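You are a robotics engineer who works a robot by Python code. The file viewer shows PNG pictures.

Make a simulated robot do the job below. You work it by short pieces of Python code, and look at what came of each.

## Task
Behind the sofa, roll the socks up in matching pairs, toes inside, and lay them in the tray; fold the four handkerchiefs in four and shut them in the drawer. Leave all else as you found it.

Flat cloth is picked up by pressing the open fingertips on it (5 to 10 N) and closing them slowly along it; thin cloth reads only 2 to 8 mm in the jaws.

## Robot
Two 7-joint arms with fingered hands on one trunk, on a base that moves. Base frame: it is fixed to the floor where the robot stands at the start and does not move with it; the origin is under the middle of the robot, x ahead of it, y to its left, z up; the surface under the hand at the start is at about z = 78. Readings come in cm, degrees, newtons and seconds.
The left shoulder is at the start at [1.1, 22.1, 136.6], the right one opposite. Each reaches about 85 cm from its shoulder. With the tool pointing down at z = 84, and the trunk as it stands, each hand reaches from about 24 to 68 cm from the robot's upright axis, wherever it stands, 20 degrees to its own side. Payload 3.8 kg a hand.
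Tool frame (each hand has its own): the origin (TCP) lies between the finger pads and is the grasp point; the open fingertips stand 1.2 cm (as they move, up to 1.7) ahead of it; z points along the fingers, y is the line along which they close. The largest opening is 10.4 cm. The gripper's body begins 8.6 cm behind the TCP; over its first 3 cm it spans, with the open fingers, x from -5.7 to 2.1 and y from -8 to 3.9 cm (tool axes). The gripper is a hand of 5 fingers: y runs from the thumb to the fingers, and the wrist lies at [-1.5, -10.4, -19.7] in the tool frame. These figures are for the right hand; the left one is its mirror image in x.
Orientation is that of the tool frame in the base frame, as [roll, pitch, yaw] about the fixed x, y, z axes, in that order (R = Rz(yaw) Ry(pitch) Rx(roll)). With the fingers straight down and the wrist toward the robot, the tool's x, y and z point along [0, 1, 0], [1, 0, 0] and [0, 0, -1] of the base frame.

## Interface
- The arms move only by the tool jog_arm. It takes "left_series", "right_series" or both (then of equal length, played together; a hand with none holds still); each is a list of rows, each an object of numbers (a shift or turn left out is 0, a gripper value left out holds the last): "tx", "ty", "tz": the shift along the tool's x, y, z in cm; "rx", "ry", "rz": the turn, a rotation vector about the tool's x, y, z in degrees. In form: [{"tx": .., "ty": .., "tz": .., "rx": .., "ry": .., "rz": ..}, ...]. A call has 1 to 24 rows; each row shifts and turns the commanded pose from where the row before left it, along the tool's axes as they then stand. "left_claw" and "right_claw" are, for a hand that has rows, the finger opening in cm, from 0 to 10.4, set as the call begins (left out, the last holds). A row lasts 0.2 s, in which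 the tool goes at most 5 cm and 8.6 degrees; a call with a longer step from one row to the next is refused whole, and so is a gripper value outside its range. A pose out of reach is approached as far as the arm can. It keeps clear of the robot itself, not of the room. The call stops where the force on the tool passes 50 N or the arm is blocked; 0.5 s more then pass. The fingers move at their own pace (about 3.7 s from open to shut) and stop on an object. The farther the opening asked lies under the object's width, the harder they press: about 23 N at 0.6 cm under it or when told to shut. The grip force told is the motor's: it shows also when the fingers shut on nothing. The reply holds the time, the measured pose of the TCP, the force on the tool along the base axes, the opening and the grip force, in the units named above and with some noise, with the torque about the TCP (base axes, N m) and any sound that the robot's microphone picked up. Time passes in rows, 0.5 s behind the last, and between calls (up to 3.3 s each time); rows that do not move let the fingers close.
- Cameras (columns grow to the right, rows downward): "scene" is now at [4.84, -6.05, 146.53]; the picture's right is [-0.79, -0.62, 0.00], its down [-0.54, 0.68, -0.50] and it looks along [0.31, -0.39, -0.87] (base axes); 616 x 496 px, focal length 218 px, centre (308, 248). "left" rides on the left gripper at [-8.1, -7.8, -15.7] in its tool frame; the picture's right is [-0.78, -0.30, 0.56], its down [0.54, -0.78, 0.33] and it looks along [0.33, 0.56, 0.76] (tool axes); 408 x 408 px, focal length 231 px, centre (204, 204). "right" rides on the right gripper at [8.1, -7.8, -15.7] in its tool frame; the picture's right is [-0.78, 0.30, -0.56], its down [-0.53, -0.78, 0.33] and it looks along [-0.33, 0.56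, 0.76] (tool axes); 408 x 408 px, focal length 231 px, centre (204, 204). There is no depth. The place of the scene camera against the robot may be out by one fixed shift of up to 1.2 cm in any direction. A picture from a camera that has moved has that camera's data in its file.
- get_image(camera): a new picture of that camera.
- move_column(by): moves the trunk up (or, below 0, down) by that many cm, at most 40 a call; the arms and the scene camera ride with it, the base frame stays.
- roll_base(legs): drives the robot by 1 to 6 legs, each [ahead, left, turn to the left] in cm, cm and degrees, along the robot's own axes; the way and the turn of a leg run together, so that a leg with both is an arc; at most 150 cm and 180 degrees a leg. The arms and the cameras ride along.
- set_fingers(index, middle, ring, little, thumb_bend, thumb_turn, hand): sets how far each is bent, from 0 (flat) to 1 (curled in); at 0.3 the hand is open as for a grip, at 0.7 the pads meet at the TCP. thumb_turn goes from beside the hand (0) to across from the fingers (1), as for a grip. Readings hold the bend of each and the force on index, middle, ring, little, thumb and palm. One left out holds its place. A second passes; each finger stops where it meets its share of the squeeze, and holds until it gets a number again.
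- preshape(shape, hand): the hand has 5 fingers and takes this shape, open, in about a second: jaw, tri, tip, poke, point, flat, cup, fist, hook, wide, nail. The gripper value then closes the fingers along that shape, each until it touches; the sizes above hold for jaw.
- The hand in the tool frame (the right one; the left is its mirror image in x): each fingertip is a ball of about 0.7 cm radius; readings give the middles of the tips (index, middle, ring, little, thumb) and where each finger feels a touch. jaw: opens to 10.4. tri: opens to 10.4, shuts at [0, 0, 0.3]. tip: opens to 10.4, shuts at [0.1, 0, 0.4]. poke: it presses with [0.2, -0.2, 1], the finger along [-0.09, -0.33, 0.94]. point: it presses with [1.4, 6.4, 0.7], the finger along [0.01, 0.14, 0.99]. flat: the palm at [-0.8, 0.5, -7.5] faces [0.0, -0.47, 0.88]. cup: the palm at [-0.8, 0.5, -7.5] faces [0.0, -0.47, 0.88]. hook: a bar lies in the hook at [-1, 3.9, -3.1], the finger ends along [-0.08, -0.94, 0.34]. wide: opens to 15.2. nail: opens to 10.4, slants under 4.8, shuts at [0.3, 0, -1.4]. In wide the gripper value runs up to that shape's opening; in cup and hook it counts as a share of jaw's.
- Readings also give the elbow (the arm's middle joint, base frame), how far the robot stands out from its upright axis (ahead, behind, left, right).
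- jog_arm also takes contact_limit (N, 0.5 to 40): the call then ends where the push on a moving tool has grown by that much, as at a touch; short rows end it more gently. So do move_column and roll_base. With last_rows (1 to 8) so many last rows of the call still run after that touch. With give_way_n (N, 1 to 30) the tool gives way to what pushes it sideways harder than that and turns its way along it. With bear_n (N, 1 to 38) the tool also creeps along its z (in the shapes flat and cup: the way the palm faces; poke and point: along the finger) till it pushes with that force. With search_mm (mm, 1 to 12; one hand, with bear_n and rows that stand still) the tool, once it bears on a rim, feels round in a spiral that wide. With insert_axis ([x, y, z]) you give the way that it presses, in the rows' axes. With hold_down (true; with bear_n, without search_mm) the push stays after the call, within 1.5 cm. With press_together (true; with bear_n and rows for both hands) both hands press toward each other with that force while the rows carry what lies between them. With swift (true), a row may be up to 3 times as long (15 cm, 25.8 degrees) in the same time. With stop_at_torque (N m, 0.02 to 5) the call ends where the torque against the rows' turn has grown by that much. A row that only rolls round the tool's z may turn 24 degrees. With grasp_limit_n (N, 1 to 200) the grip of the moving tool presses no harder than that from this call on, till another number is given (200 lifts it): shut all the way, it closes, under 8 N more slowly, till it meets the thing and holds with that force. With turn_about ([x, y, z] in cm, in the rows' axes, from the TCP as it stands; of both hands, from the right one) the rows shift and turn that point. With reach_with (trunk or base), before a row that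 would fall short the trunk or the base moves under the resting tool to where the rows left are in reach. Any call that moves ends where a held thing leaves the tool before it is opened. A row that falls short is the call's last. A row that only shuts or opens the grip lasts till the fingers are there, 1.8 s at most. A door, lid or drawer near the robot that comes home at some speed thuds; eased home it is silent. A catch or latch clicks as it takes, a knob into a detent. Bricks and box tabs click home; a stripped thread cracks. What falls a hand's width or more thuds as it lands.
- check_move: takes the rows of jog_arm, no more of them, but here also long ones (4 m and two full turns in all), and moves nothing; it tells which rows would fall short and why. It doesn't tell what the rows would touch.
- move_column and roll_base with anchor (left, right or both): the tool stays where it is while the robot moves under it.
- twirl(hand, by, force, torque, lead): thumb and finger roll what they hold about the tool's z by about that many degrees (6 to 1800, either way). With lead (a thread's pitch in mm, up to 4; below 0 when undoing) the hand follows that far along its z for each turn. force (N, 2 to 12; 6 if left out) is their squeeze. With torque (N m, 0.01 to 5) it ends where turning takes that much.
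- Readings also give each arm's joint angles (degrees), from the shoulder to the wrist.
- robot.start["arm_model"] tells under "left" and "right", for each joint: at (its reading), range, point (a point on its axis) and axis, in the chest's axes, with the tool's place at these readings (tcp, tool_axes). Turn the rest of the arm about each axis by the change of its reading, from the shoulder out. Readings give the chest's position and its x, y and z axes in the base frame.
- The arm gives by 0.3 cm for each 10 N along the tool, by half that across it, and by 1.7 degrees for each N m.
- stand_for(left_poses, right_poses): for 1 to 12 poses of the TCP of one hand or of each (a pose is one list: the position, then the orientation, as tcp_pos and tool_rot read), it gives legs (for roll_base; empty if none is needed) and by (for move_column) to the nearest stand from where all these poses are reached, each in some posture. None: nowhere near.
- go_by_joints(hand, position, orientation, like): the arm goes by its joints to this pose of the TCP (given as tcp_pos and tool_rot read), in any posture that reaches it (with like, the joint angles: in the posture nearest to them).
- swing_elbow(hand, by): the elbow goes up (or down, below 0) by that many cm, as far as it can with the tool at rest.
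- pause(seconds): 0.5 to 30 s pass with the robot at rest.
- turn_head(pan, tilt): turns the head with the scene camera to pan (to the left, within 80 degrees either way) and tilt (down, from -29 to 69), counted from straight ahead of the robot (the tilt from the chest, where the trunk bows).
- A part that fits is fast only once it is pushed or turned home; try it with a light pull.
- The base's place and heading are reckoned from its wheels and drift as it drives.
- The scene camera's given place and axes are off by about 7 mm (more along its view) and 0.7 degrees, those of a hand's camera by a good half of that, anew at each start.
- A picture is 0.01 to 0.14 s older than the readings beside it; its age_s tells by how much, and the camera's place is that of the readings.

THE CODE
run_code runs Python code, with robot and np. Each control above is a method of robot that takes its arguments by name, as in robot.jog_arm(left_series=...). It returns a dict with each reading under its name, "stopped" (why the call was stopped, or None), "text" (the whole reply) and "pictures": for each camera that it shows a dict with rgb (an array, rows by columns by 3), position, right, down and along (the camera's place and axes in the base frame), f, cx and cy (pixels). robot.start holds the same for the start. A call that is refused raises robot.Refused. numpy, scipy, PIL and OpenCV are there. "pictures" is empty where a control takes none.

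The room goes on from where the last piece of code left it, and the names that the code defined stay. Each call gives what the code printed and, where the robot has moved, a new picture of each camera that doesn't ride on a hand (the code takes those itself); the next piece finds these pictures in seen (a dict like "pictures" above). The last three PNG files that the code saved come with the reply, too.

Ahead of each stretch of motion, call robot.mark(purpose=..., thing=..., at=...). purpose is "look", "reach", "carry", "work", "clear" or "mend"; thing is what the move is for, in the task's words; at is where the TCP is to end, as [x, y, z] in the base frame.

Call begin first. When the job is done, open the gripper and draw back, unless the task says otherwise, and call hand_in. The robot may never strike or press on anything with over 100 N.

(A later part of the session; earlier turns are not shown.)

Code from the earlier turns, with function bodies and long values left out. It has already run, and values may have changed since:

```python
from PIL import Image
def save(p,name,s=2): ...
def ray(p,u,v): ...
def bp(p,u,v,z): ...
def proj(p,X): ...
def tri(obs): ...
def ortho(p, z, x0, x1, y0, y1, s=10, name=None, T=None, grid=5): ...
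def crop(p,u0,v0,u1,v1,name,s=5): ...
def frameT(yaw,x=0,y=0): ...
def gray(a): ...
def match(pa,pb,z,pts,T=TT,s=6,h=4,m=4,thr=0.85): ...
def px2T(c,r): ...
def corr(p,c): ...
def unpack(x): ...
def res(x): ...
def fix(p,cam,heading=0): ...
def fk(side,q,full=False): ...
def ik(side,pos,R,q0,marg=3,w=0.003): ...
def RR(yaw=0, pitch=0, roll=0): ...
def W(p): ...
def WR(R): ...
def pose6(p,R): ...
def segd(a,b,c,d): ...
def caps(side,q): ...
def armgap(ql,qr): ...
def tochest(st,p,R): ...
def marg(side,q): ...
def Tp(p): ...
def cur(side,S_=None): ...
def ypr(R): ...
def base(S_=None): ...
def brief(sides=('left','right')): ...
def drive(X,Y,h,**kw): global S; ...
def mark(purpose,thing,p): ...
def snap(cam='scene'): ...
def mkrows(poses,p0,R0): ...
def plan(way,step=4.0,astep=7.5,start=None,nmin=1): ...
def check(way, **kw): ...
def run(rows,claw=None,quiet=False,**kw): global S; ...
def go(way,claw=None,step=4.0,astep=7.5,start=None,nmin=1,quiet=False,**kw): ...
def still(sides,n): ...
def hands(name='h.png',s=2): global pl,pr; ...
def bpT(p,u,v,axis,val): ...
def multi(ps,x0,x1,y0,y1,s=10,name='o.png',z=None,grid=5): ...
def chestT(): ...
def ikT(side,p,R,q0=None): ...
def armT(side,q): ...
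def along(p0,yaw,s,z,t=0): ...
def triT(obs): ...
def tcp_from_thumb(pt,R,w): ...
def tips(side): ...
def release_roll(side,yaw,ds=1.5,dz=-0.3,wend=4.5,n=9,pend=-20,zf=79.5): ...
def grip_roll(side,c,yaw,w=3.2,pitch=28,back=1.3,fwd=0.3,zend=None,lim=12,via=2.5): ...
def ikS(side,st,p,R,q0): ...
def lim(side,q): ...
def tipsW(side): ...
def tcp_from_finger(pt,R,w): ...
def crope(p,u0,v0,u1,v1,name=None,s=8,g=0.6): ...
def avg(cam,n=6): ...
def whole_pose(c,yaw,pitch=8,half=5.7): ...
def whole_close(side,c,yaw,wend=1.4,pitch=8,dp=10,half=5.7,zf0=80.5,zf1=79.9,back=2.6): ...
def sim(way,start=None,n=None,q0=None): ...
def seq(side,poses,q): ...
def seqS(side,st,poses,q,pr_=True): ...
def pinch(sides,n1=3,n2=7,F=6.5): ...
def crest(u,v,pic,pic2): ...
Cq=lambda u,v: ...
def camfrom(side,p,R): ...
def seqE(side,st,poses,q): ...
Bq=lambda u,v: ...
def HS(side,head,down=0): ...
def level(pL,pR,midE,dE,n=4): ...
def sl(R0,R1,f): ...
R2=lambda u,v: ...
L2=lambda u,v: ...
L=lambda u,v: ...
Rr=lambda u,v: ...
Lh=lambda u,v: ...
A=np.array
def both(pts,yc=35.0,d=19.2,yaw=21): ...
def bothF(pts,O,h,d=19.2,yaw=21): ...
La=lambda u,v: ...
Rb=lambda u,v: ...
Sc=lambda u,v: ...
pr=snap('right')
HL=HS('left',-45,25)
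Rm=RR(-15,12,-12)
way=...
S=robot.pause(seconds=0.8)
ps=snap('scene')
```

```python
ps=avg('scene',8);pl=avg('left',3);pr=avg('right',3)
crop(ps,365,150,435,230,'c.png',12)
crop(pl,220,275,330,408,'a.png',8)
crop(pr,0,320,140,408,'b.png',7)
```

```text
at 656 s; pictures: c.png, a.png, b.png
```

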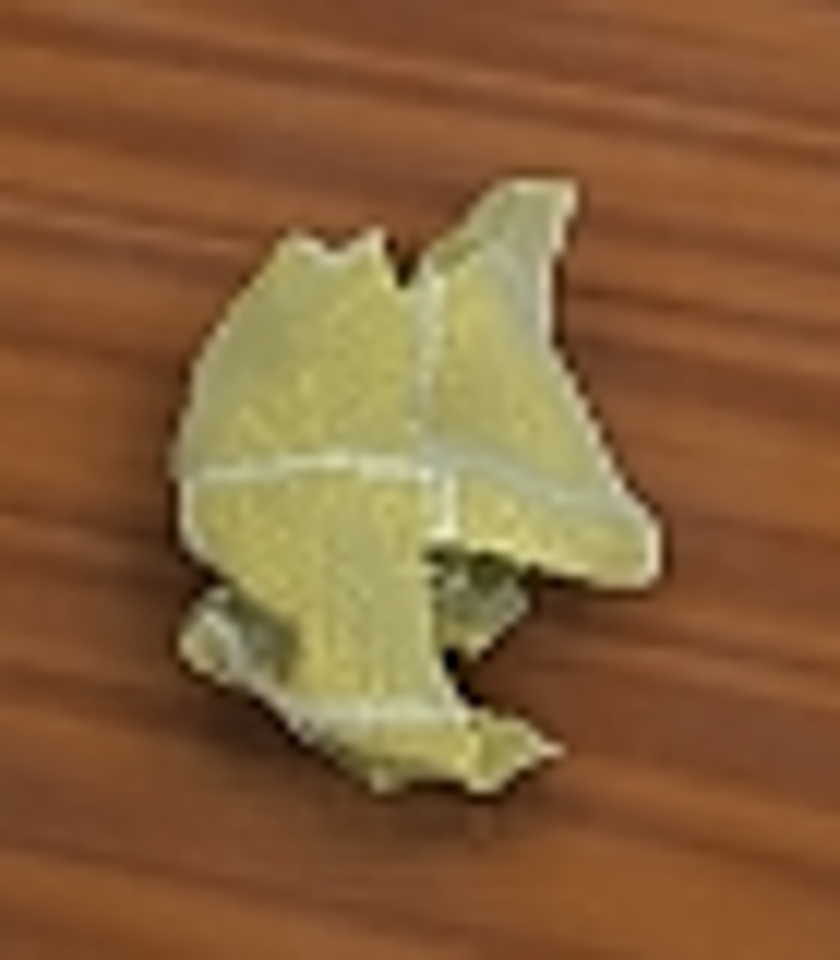

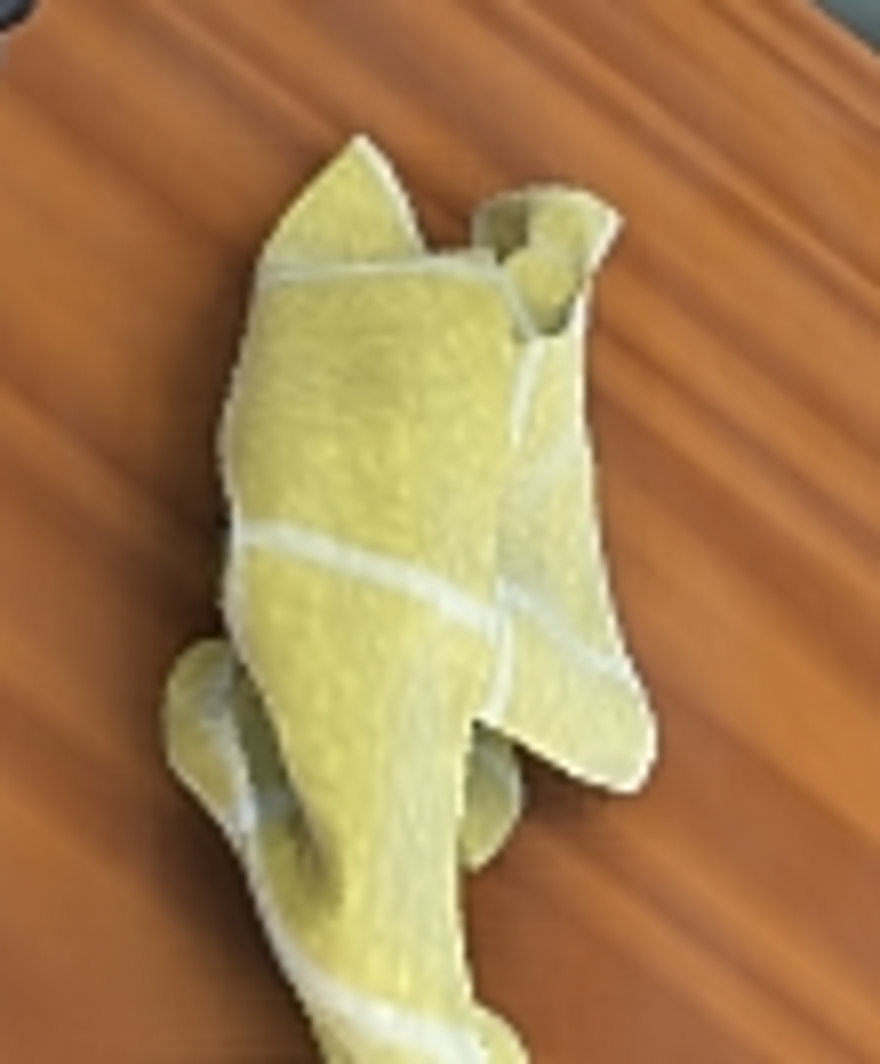

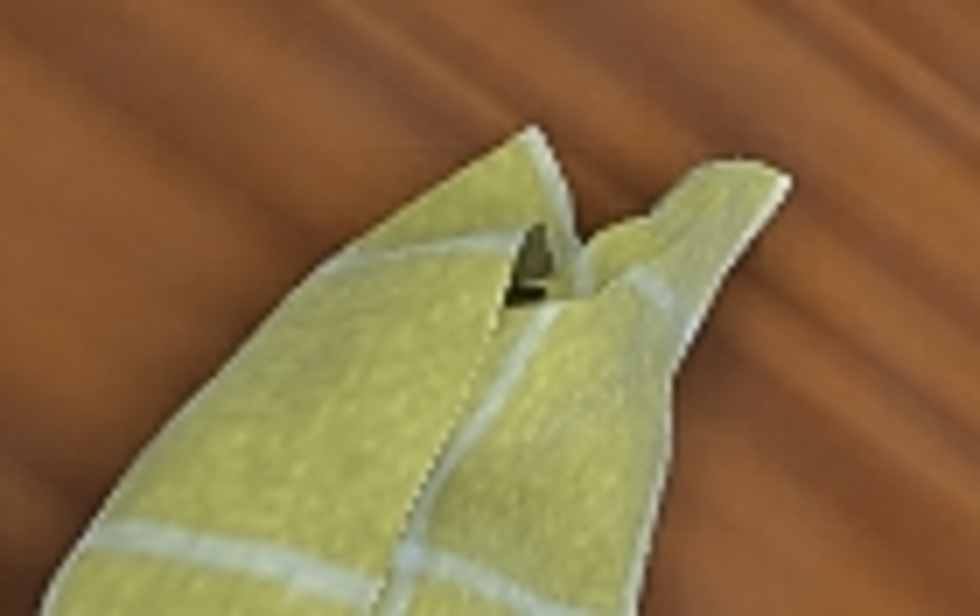

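```python
print(bpT(ps,411.7,212.5,2,79).round(1),bpT(ps,413,165.5,2,80).round(1))
mark('mend','yellow handkerchief',(50,25,80))
way={'left':[((52,42,94),sl(Rm,HL,0.5)),((50,36,91),Rm),((49,31,88),RR(-25,3))],
     'right':[((55,17,108),RR(25,22)),((52,9,99),RR(38,12)),((50,4,92),RR(50,4))]}
Q=sim(way,n=3)
go(way,claw={'right':3.0})
ps=avg('scene',4);pl=avg('left',2);pr=avg('right',2)
im=Image.fromarray(np.hstack([pl['rgb'],pr['rgb']]).astype('uint8'));im.resize((im.width*2,im.height*2),Image.LANCZOS).save('h.png')
```

```text
[53.4 21.9 79. ] [70.5 22.5 80. ]
 0 l [53. 45. 96.] e0.0 15j4 [ 27  46 -41 129  -4 -59 126] r [ 57.  25. 115.] e0.0 27j4 [ 74  46 -45 117  41 -70  41] gap 18.8
 3 l [52. 43. 95.] e0.0 17j4 [ 37  49 -48 127   8 -56 106] r [ 56.  19. 110.] e0.0 26j4 [ 66  58 -41 118  56 -62  30] gap 20.5
 6 l [51. 40. 93.] e0.0 21j4 [ 48  48 -56 123  19 -57  85] r [ 54.  14. 105.] e0.0 28j4 [ 59  68 -39 116  73 -54  13] gap 21.5
 9 l [50. 37. 91.] e0.0 25j4 [ 58  41 -64 119  28 -63  65] r [ 52.  10. 100.] e0.0 33j4 [ 53  74 -39 111  88 -52  -7] gap 21.6
12 l [49. 31. 88.] e0.0 38j4 [ 66  25 -73 106  33 -74  51] r [50.  4. 92.] e0.0 45j4 [ 47  74 -40  99 102 -58 -37] gap 20.2
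12 l [49. 31. 88.] e0.0 38j4 [ 66  25 -73 106  33 -74  51] r [50.  4. 92.] e0.0 45j4 [ 47  74 -40  99 102 -58 -37] gap 20.2
t 660.1 stopped: None base [-0.9 35.8  0. ] chest [ -0.2  35.8 116.5] bow 7.3
  left [49.01 30.89 87.99] ypr [-25.1   3.    0.3] F [-0.2 -0.6  0.2] w 3.02 g 0.0 ff [0.0, 0.1, 0.0, 0.1, 0.0, 0.1] q [67, 25, -73, 106, 34, -74, 51]
  right [50.04  3.89 92.03] ypr [50.1  4.  -0.1] F [ 0.  -0.3  0.1] w 2.99 g 0.1 ff [0.0, 0.0, 0.0, 0.0, 0.0, 0.0] q [47, 75, -40, 99, 102, -58, -37]
  ! left joints allow a turn about the tool's z of: [160.0, -140.0]
  ! right joints allow a turn about the tool's z of: [190.0, -140.0]
at 660 s; pictures: scene, h.png
```

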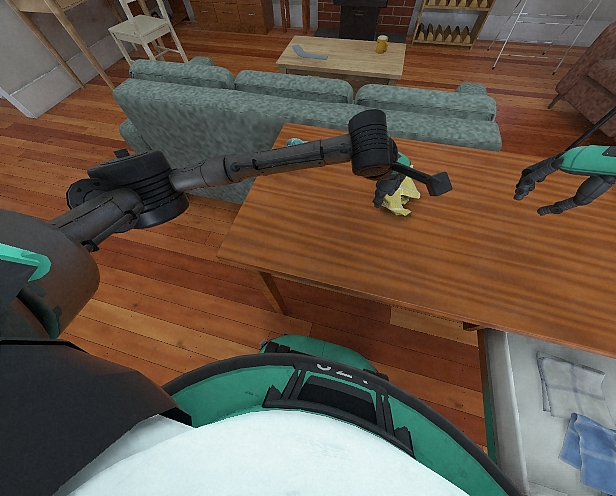

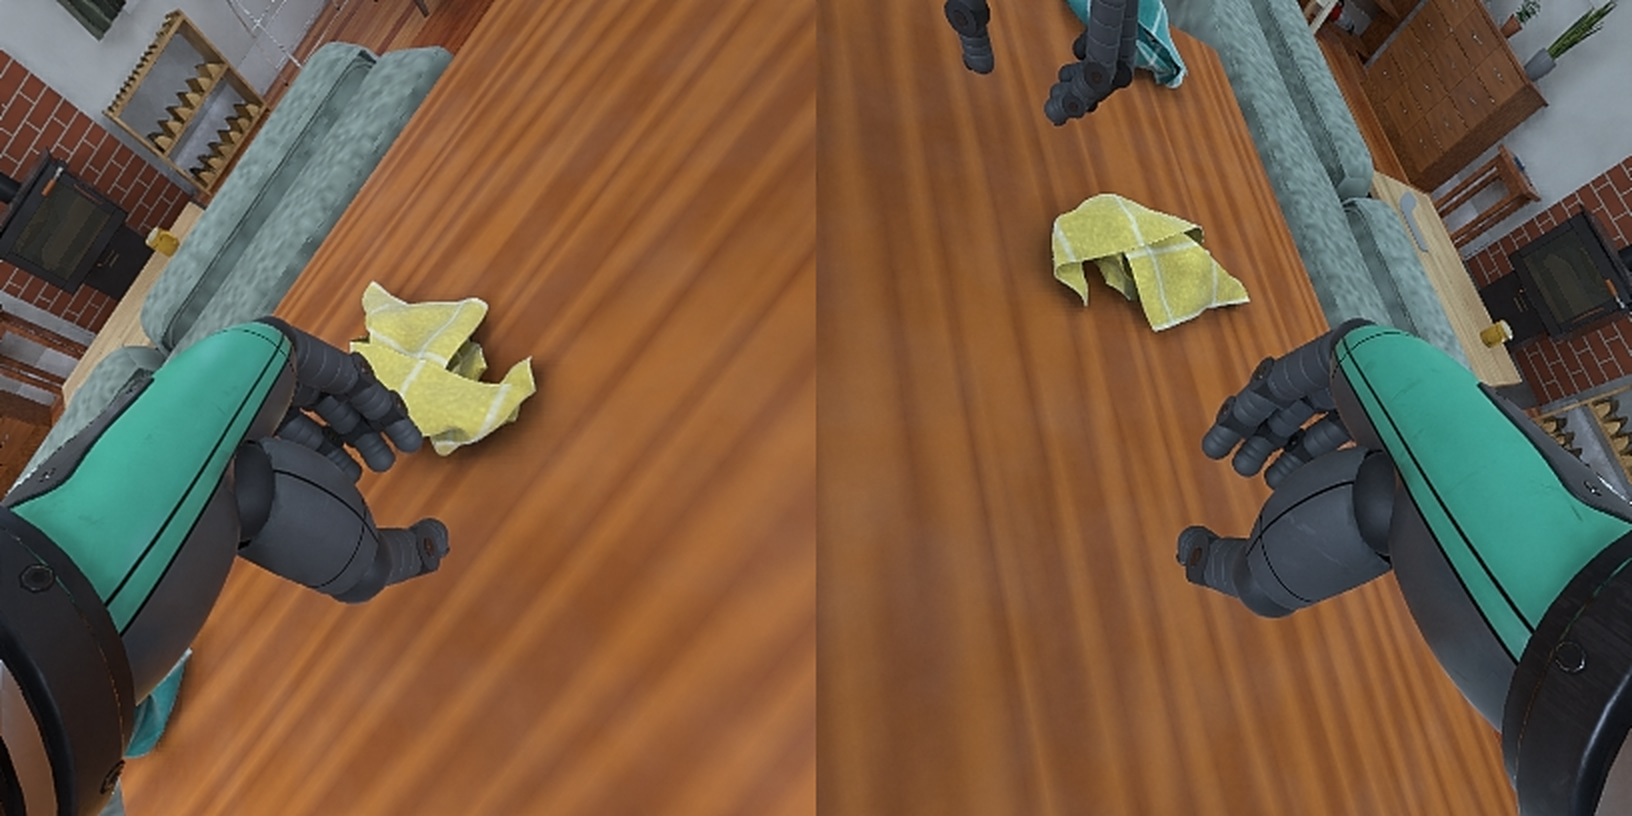

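```python
crop(pl,165,130,280,240,'a.png',9)
crop(pr,105,85,230,175,'b.png',9)
```

```text
at 660 s; pictures: a.png, b.png
```

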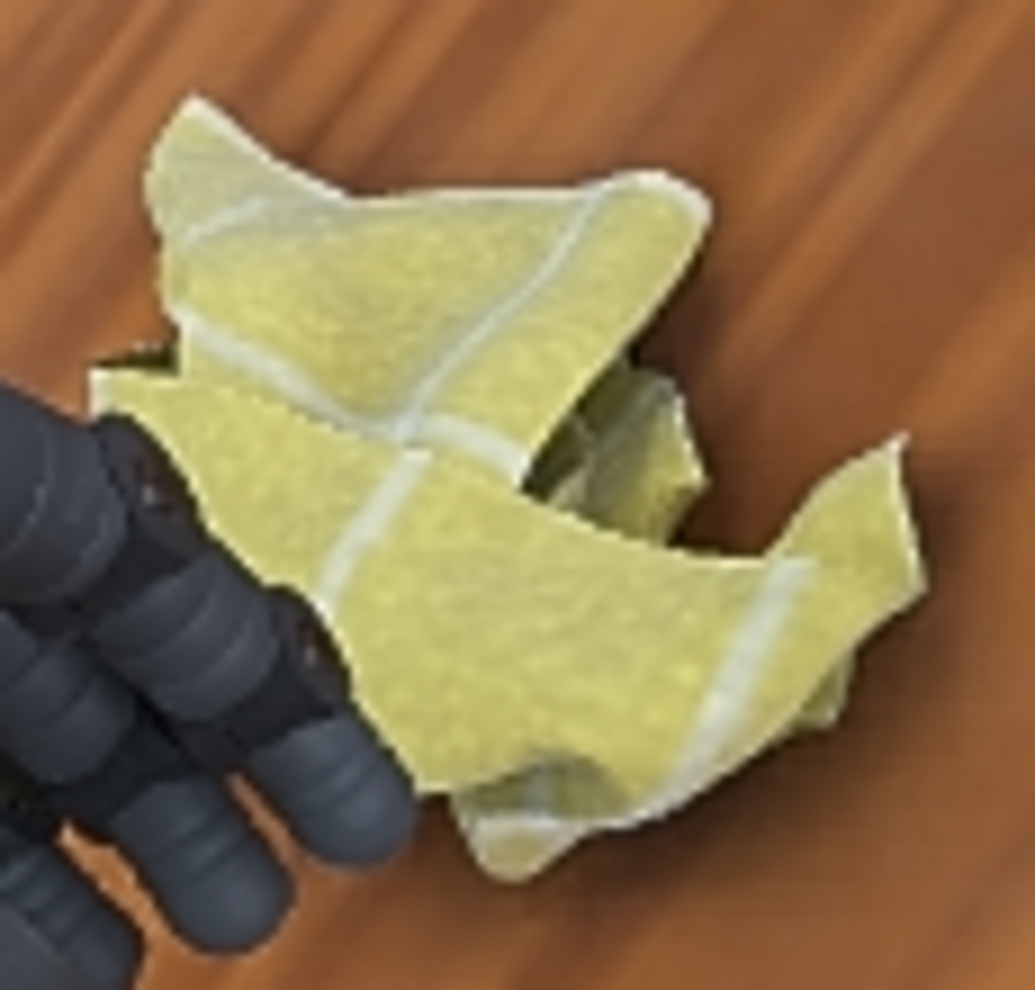

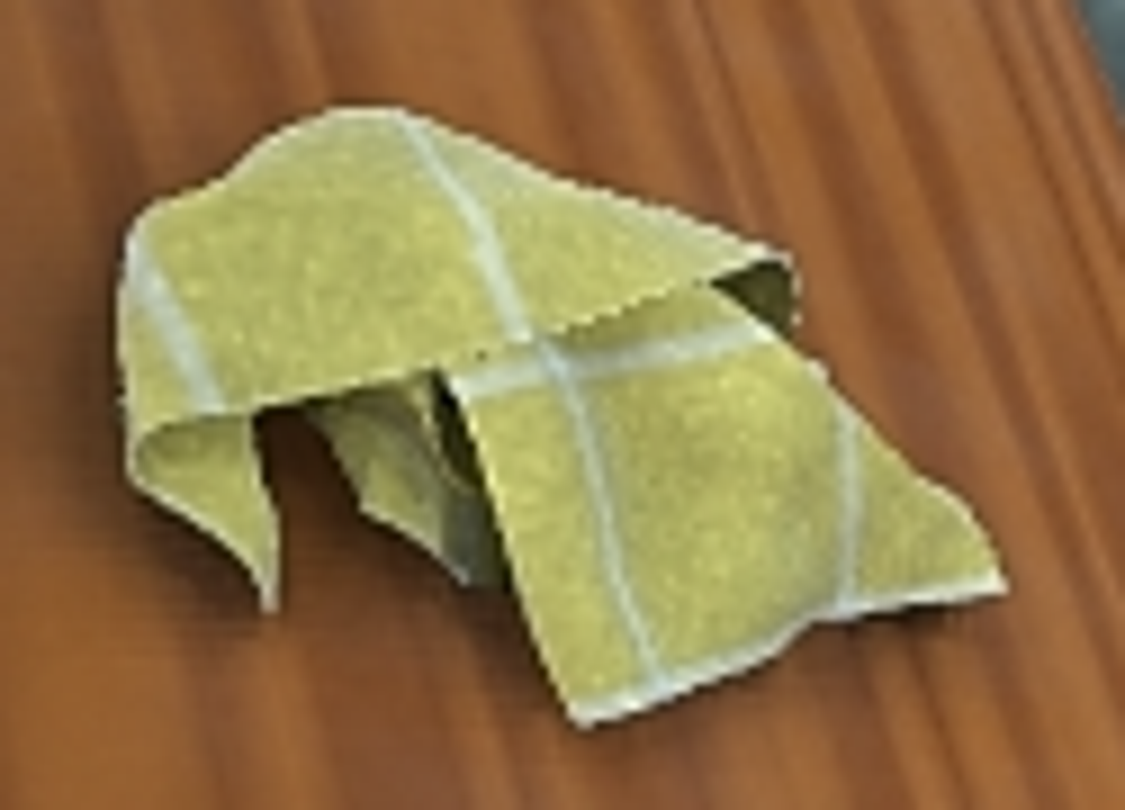

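```python
La=lambda u,v:(pl,165+u/9,130+v/9)
Rb=lambda u,v:(pr,105+u/9,85+v/9)
for n,o in dict(tip=[La(905,437),Rb(272,612)],bend=[La(925,590),Rb(132,465)],q1=[La(795,562),Rb(212,412)],q2=[La(670,805),Rb(135,235)],mid=[La(420,450),Rb(522,338)],far=[La(195,98),Rb(1005,585)],r=[La(700,195),Rb(580,722)],top=[La(320,610),Rb(405,115)],end=[La(92,372),Rb(785,262)]).items(): print(n,*triT(o))
for z in (78,79,80,81): print(z,bpT(*Rb(250,420),2,z).round(1),bpT(*La(820,485),2,z).round(1))
```

```text
tip [53.88 21.57 78.78] 1.1
bend [51.55 23.44 79.83] 1.1
q1 [52.79 24.09 80.64] 1.5
q2 [52.26 27.57 80.48] 1.1
mid [58.3  25.63 81.87] 1.1
far [69.74 22.42 80.55] 0.3
r [59.44 19.71 78.88] 1.6
top [55.93 28.18 83.85] 2.2
end [63.99 27.53 83.09] 0.8
78 [54.7 26.1 78. ] [55.3 22.6 78. ]
79 [54.1 25.2 79. ] [54.6 22.8 79. ]
80 [53.6 24.4 80. ] [53.9 23.  80. ]
81 [53.  23.6 81. ] [53.2 23.1 81. ]
at 660 s; pictures: none, as the robot has not moved
```

```python
way={'left':[((51.8,26.5,84),RR(-17,1)),((52.4,25.7,79.8),RR(-15,1))]}
go(way,claw={'left':3.0},quiet=True,grasp_limit_n=14)
pinch(['left'],F=5,n2=7)
print(S['left_fingertips'])
go({'left':[((52.4,26.5,85),RR(-15,3))]},step=1.8,grasp_limit_n=12)
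print(S['left_fingertips'])
hands()
```

```text
contact z [np.float64(79.19)]
t 666.3 stopped: None base [-0.9 35.8  0. ] chest [ -0.3  35.8 116.6] bow 7.2
  left [52.39 25.78 79.24] ypr [-15.1   1.2   0.1] F [-1.   0.1  5.1] w 0.0 g 13.8 ff [0.0, 0.1, 0.0, 0.0, 0.1, 0.0] q [63, 9, -78, 82, 24, -69, 60]
  ! left joints allow a turn about the tool's z of: [100.0, -70.0]
[[-0.52, -0.41, 0.21], [1.05, 0.36, 0.38], [2.75, -0.14, -0.05], [4.26, 0.09, -1.16], [0.36, -0.61, 0.43]]
t 667.6 stopped: None base [-0.9 35.8  0. ] chest [ -0.2  35.8 116.6] bow 7.2
  left [52.4  26.53 84.8 ] ypr [-15.    2.6  -0.1] F [-0.1 -0.6  0.2] w 0.0 g 12.0 ff [0.0, 0.0, 0.0, 0.1, 0.1, 0.0] q [66, 12, -74, 90, 26, -75, 59]
  ! left joints allow a turn about the tool's z of: [110.0, -80.0]
[[-0.49, -0.22, 0.23], [1.04, 0.51, 0.66], [2.75, -0.14, -0.05], [4.26, 0.09, -1.16], [0.32, -0.52, 0.45]]
at 668 s; pictures: scene, h.png
```

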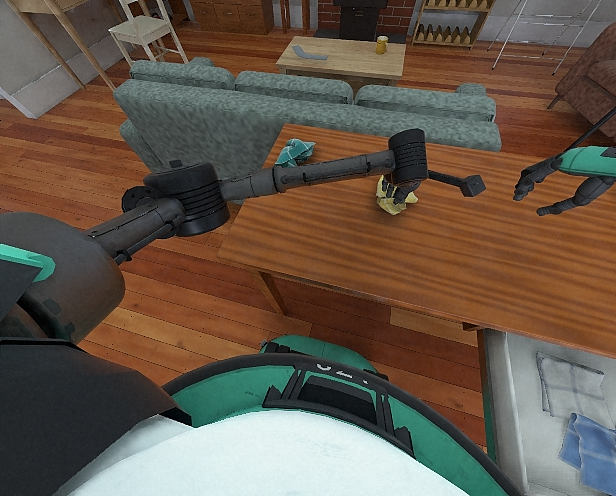

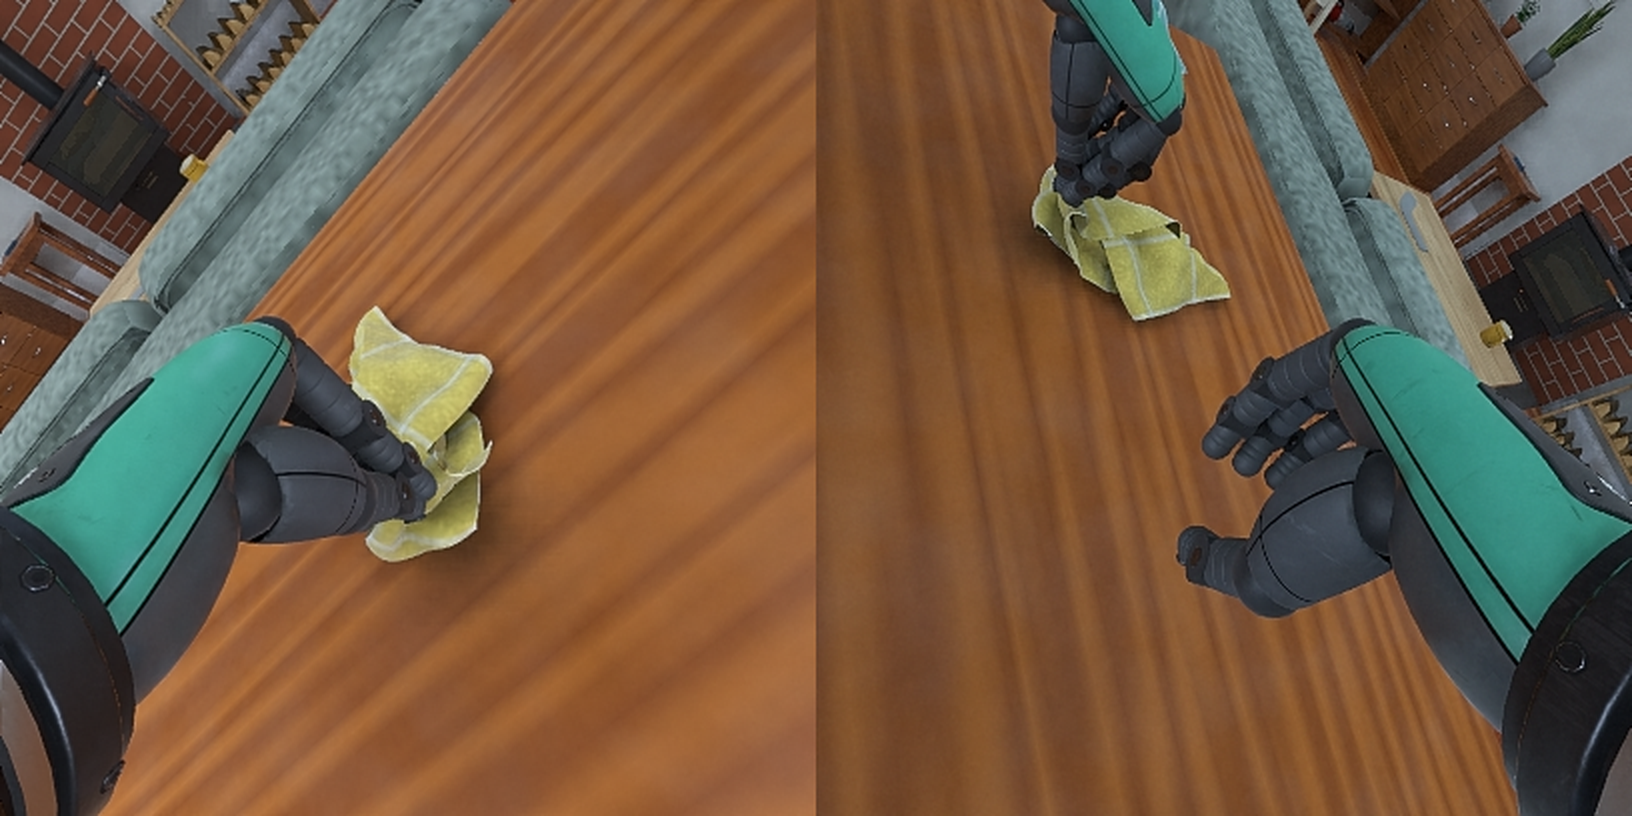

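```python
H=HS('right',55,25);Rm=RR(15,12,12)
way={'left':[((55,33,97),RR(-15,12)),((57,39,107),RR(-15,22)),((59,43,114),RR(-15,30))],
     'right':[((52,13,93),Rm),((53,19,94),sl(Rm,H,0.5)),((54,25,95),H)]}
Q=sim(way,n=2)
```

```text
0 l [53. 28. 87.] e0.0 38j2 [ 67  15 -73  94  26 -76  58] r [51.  6. 92.] e0.0 41j4 [ 46  75 -41 103  98 -52 -26] gap 13.4
 2 l [54. 31. 93.] e0.0 37j6 [ 70  20 -70 100  28 -78  57] r [51. 10. 93.] e0.0 34j4 [ 45  75 -42 110  84 -44   1] gap 10.4
 4 l [55. 33. 97.] e0.0 36j6 [ 72  25 -66 105  30 -79  55] r [52. 13. 93.] e0.0 28j4 [ 43  72 -42 116  64 -43  31] gap 9.0
 6 l [ 56.  36. 102.] e0.0 35j4 [ 74  30 -62 109  32 -78  53] r [53. 16. 93.] e0.0 26j4 [ 38  70 -39 118  55 -39  51] gap 11.4
 8 l [ 57.  39. 106.] e0.0 32j4 [ 76  34 -59 112  33 -77  51] r [53. 18. 94.] e0.0 23j4 [ 30  65 -33 121  42 -38  72] gap 14.1
10 l [ 58.  41. 110.] e0.0 32j4 [ 78  37 -56 112  35 -75  49] r [53. 21. 94.] e0.0 21j4 [ 22  56 -27 123  28 -41  88] gap 16.2
12 l [ 59.  42. 113.] e0.0 32j4 [ 79  39 -54 112  36 -73  47] r [54. 24. 95.] e0.0 20j4 [ 16  43 -24 124  14 -45 101] gap 17.9
13 l [ 59.  43. 114.] e0.0 32j4 [ 79  40 -53 112  36 -72  47] r [54. 25. 95.] e0.0 20j4 [ 14  36 -23 124   7 -47 106] gap 18.6
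at 668 s; pictures: none, as the robot has not moved
```

```python
mark('mend','yellow handkerchief',(59,43,114))
go(way,claw={'right':3.0})
S=robot.pause(seconds=0.6)
print(S['left_fingertips'])
ps=snap('scene');hands()
crop(ps,300,0,430,190,'c.png',6)
```

```text
t 671.1 stopped: None base [-0.9 35.8  0. ] chest [ -0.2  35.8 116.7] bow 7.2
  left [ 58.92  43.06 114.02] ypr [-14.5  30.2  -0.1] F [ 0.1 -0.5 -0.2] w 0.0 g 12.1 ff [0.0, 0.0, 0.0, 0.0, 0.0, 0.0] q [79, 40, -53, 113, 36, -72, 47]
  right [54.03 25.01 94.95] ypr [-34.9  -0.2  64.8] F [ 0.5 -0.4 -0.2] w 2.99 g 0.0 ff [0.1, 0.0, 0.1, 0.0, 0.1, 0.0] q [17, 41, -27, 124, 6, -47, 112]
  ! left joints allow a turn about the tool's z of: [200.0, -130.0]
  ! right joints allow a turn about the tool's z of: [110.0, -340.0]
[[-0.49, -0.22, 0.23], [1.1, 0.57, 0.64], [2.75, -0.14, -0.05], [4.26, 0.09, -1.16], [0.53, -0.53, 0.37]]
at 673 s; pictures: scene, h.png, c.png
```

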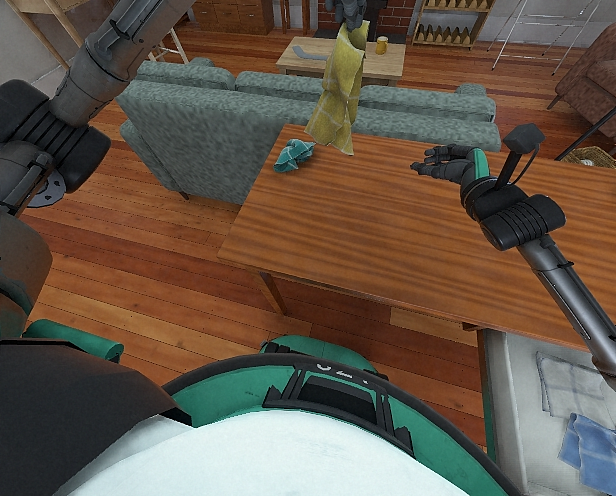

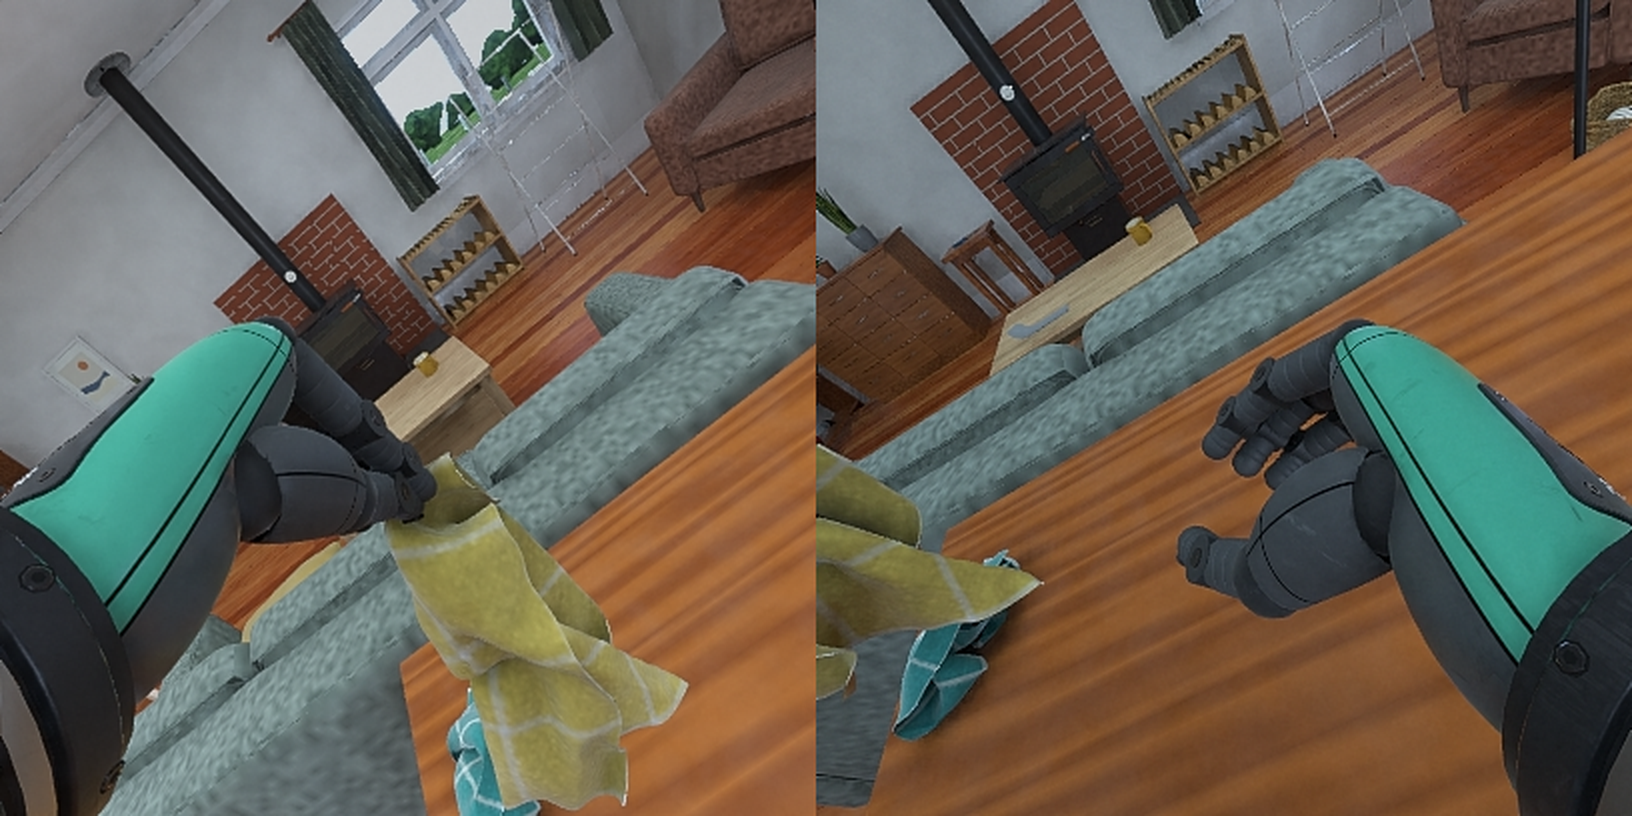

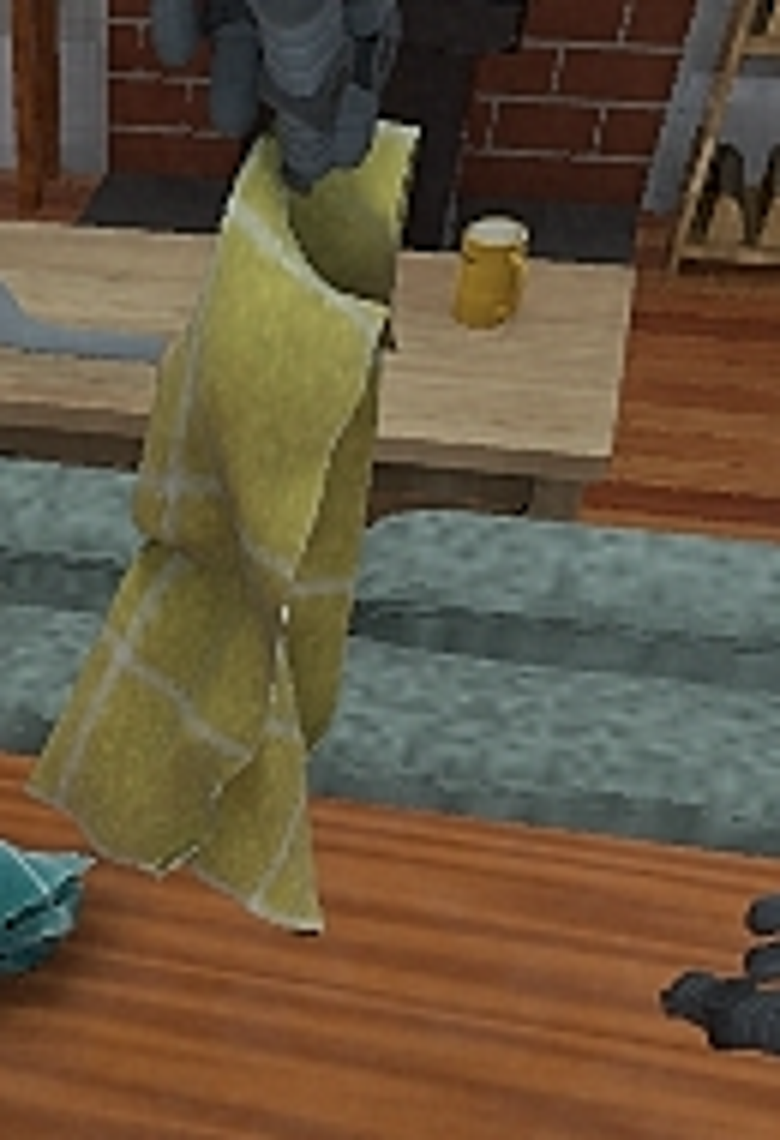

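```python
crop(pl,215,270,360,408,'a.png',7)
crop(pr,0,210,130,360,'b.png',7)
print(triT([(pl,344,342),(pr,114,291.5),(ps,353.7,155.3)]))
print(triT([(pl,312.5,402),(pr,19,326),(ps,326.5,145.7)]))
```

```text
(array([60.32, 39.81, 88.57]), np.float64(1.3))
(array([55.51, 45.87, 94.44]), np.float64(14.7))
at 673 s; pictures: a.png, b.png
```

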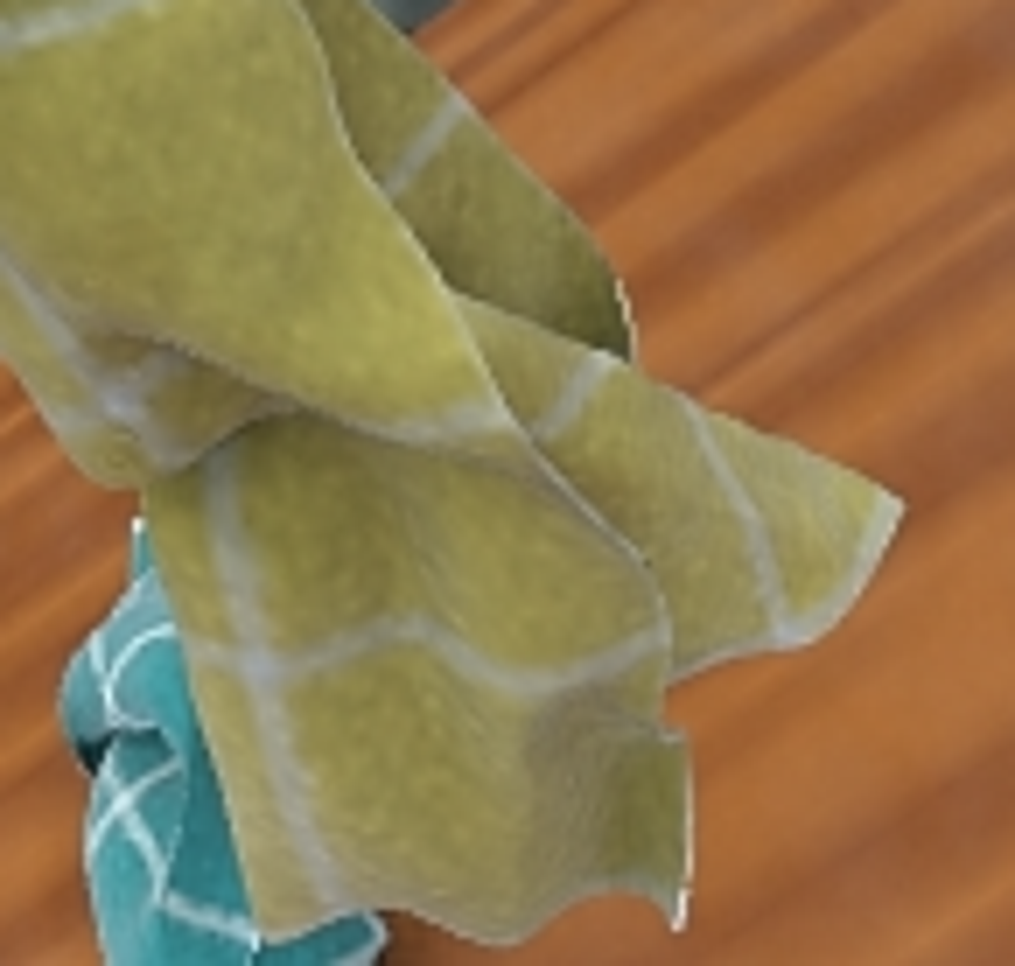

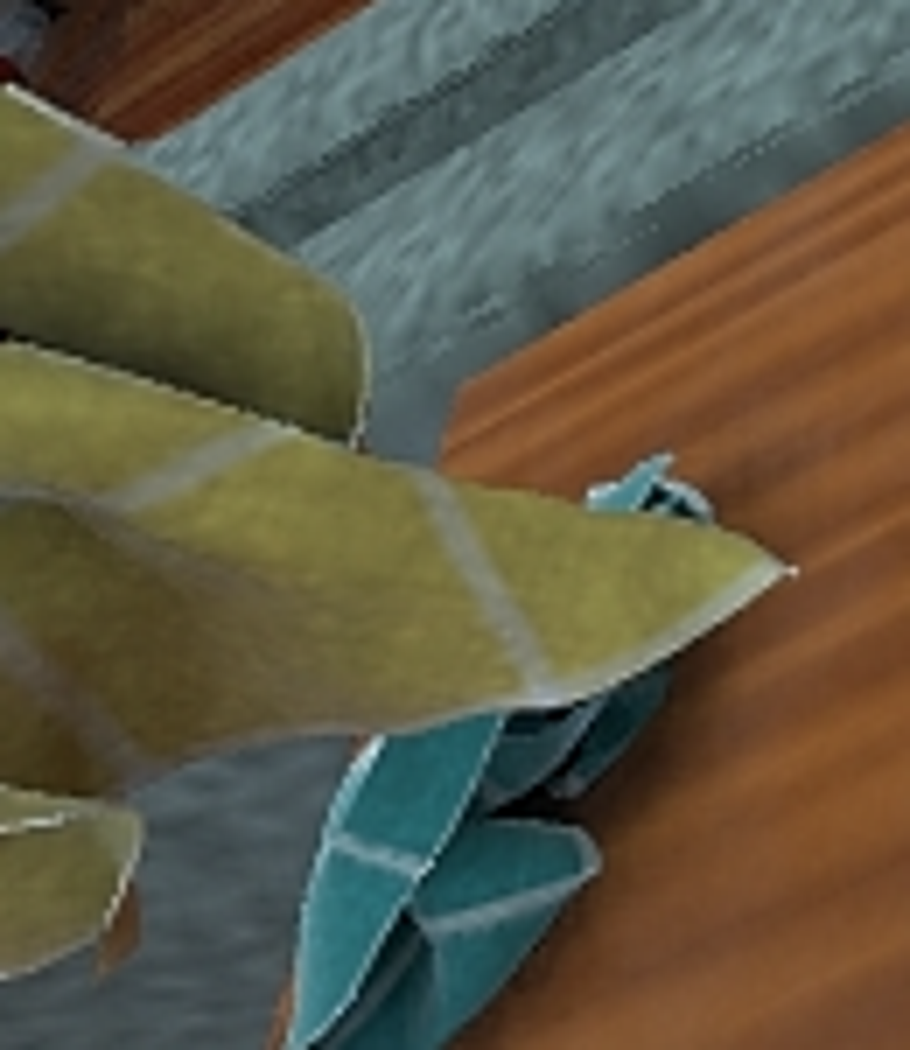

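```python
La=lambda u,v:(pl,215+u/7,270+v/7)
Rb=lambda u,v:(pr,u/7,210+v/7)
for n,o in dict(tip=[La(903,503),Rb(795,570)],qhem=[La(785,640),Rb(545,697)],qfold=[La(692,402),Rb(425,472)],q2=[La(607,355),Rb(285,430)],near=[La(682,930),Rb(140,822)],near2=[La(688,738),Rb(130,812)]).items(): print(n,*triT(o))
```

```text
tip [60.17 39.64 88.85] 0.6
qhem [58.35 42.6  91.15] 0.5
qfold [59.89 41.17 95.21] 0.8
q2 [60.   41.71 97.19] 0.2
near [55.28 45.34 95.1 ] 12.9
near2 [55.63 43.99 96.09] 0.5
at 673 s; pictures: none, as the robot has not moved
```

```python
Hh=HS('right',85,20);G=A([59.8,41.4,91.3]);t=G-0.35*Hh[:,2]-0.2*Hh[:,0]
way={'right':[(A([57,30,94.5]),HS('right',72,22)),(t-5*Hh[:,2],Hh),(t,Hh)]}
Q=sim(way,n=3)
mark('mend','yellow handkerchief',t)
go(way,claw={'right':3.6},step=3)
hands()
crop(pr,100,170,300,330,'b.png',5)
```

```text
0 r [55. 27. 95.] e0.0 25j4 [ 22  43 -30 119  15 -39 108] gap 18.8
 3 r [59. 34. 94.] e0.0 47j4 [ 48  42 -56  97  50 -18  83] gap 17.8
 5 r [60. 41. 91.] e0.0 54j2 [ 52  31 -61  87  52 -15  78] gap 13.7
t 674.4 stopped: None base [-0.9 35.8  0. ] chest [ -0.2  35.8 116.7] bow 7.2
  right [59.74 41.06 91.28] ypr [-5.2 -0.1 70.2] F [ 0.4 -0.7  0.1] w 3.49 g 0.1 ff [0.0, 0.0, 0.0, 0.1, 0.0, 0.0] q [52, 31, -61, 88, 51, -15, 79]
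  ! right joints allow a turn about the tool's z of: [130.0, -90.0]
at 675 s; pictures: scene, h.png, b.png
```

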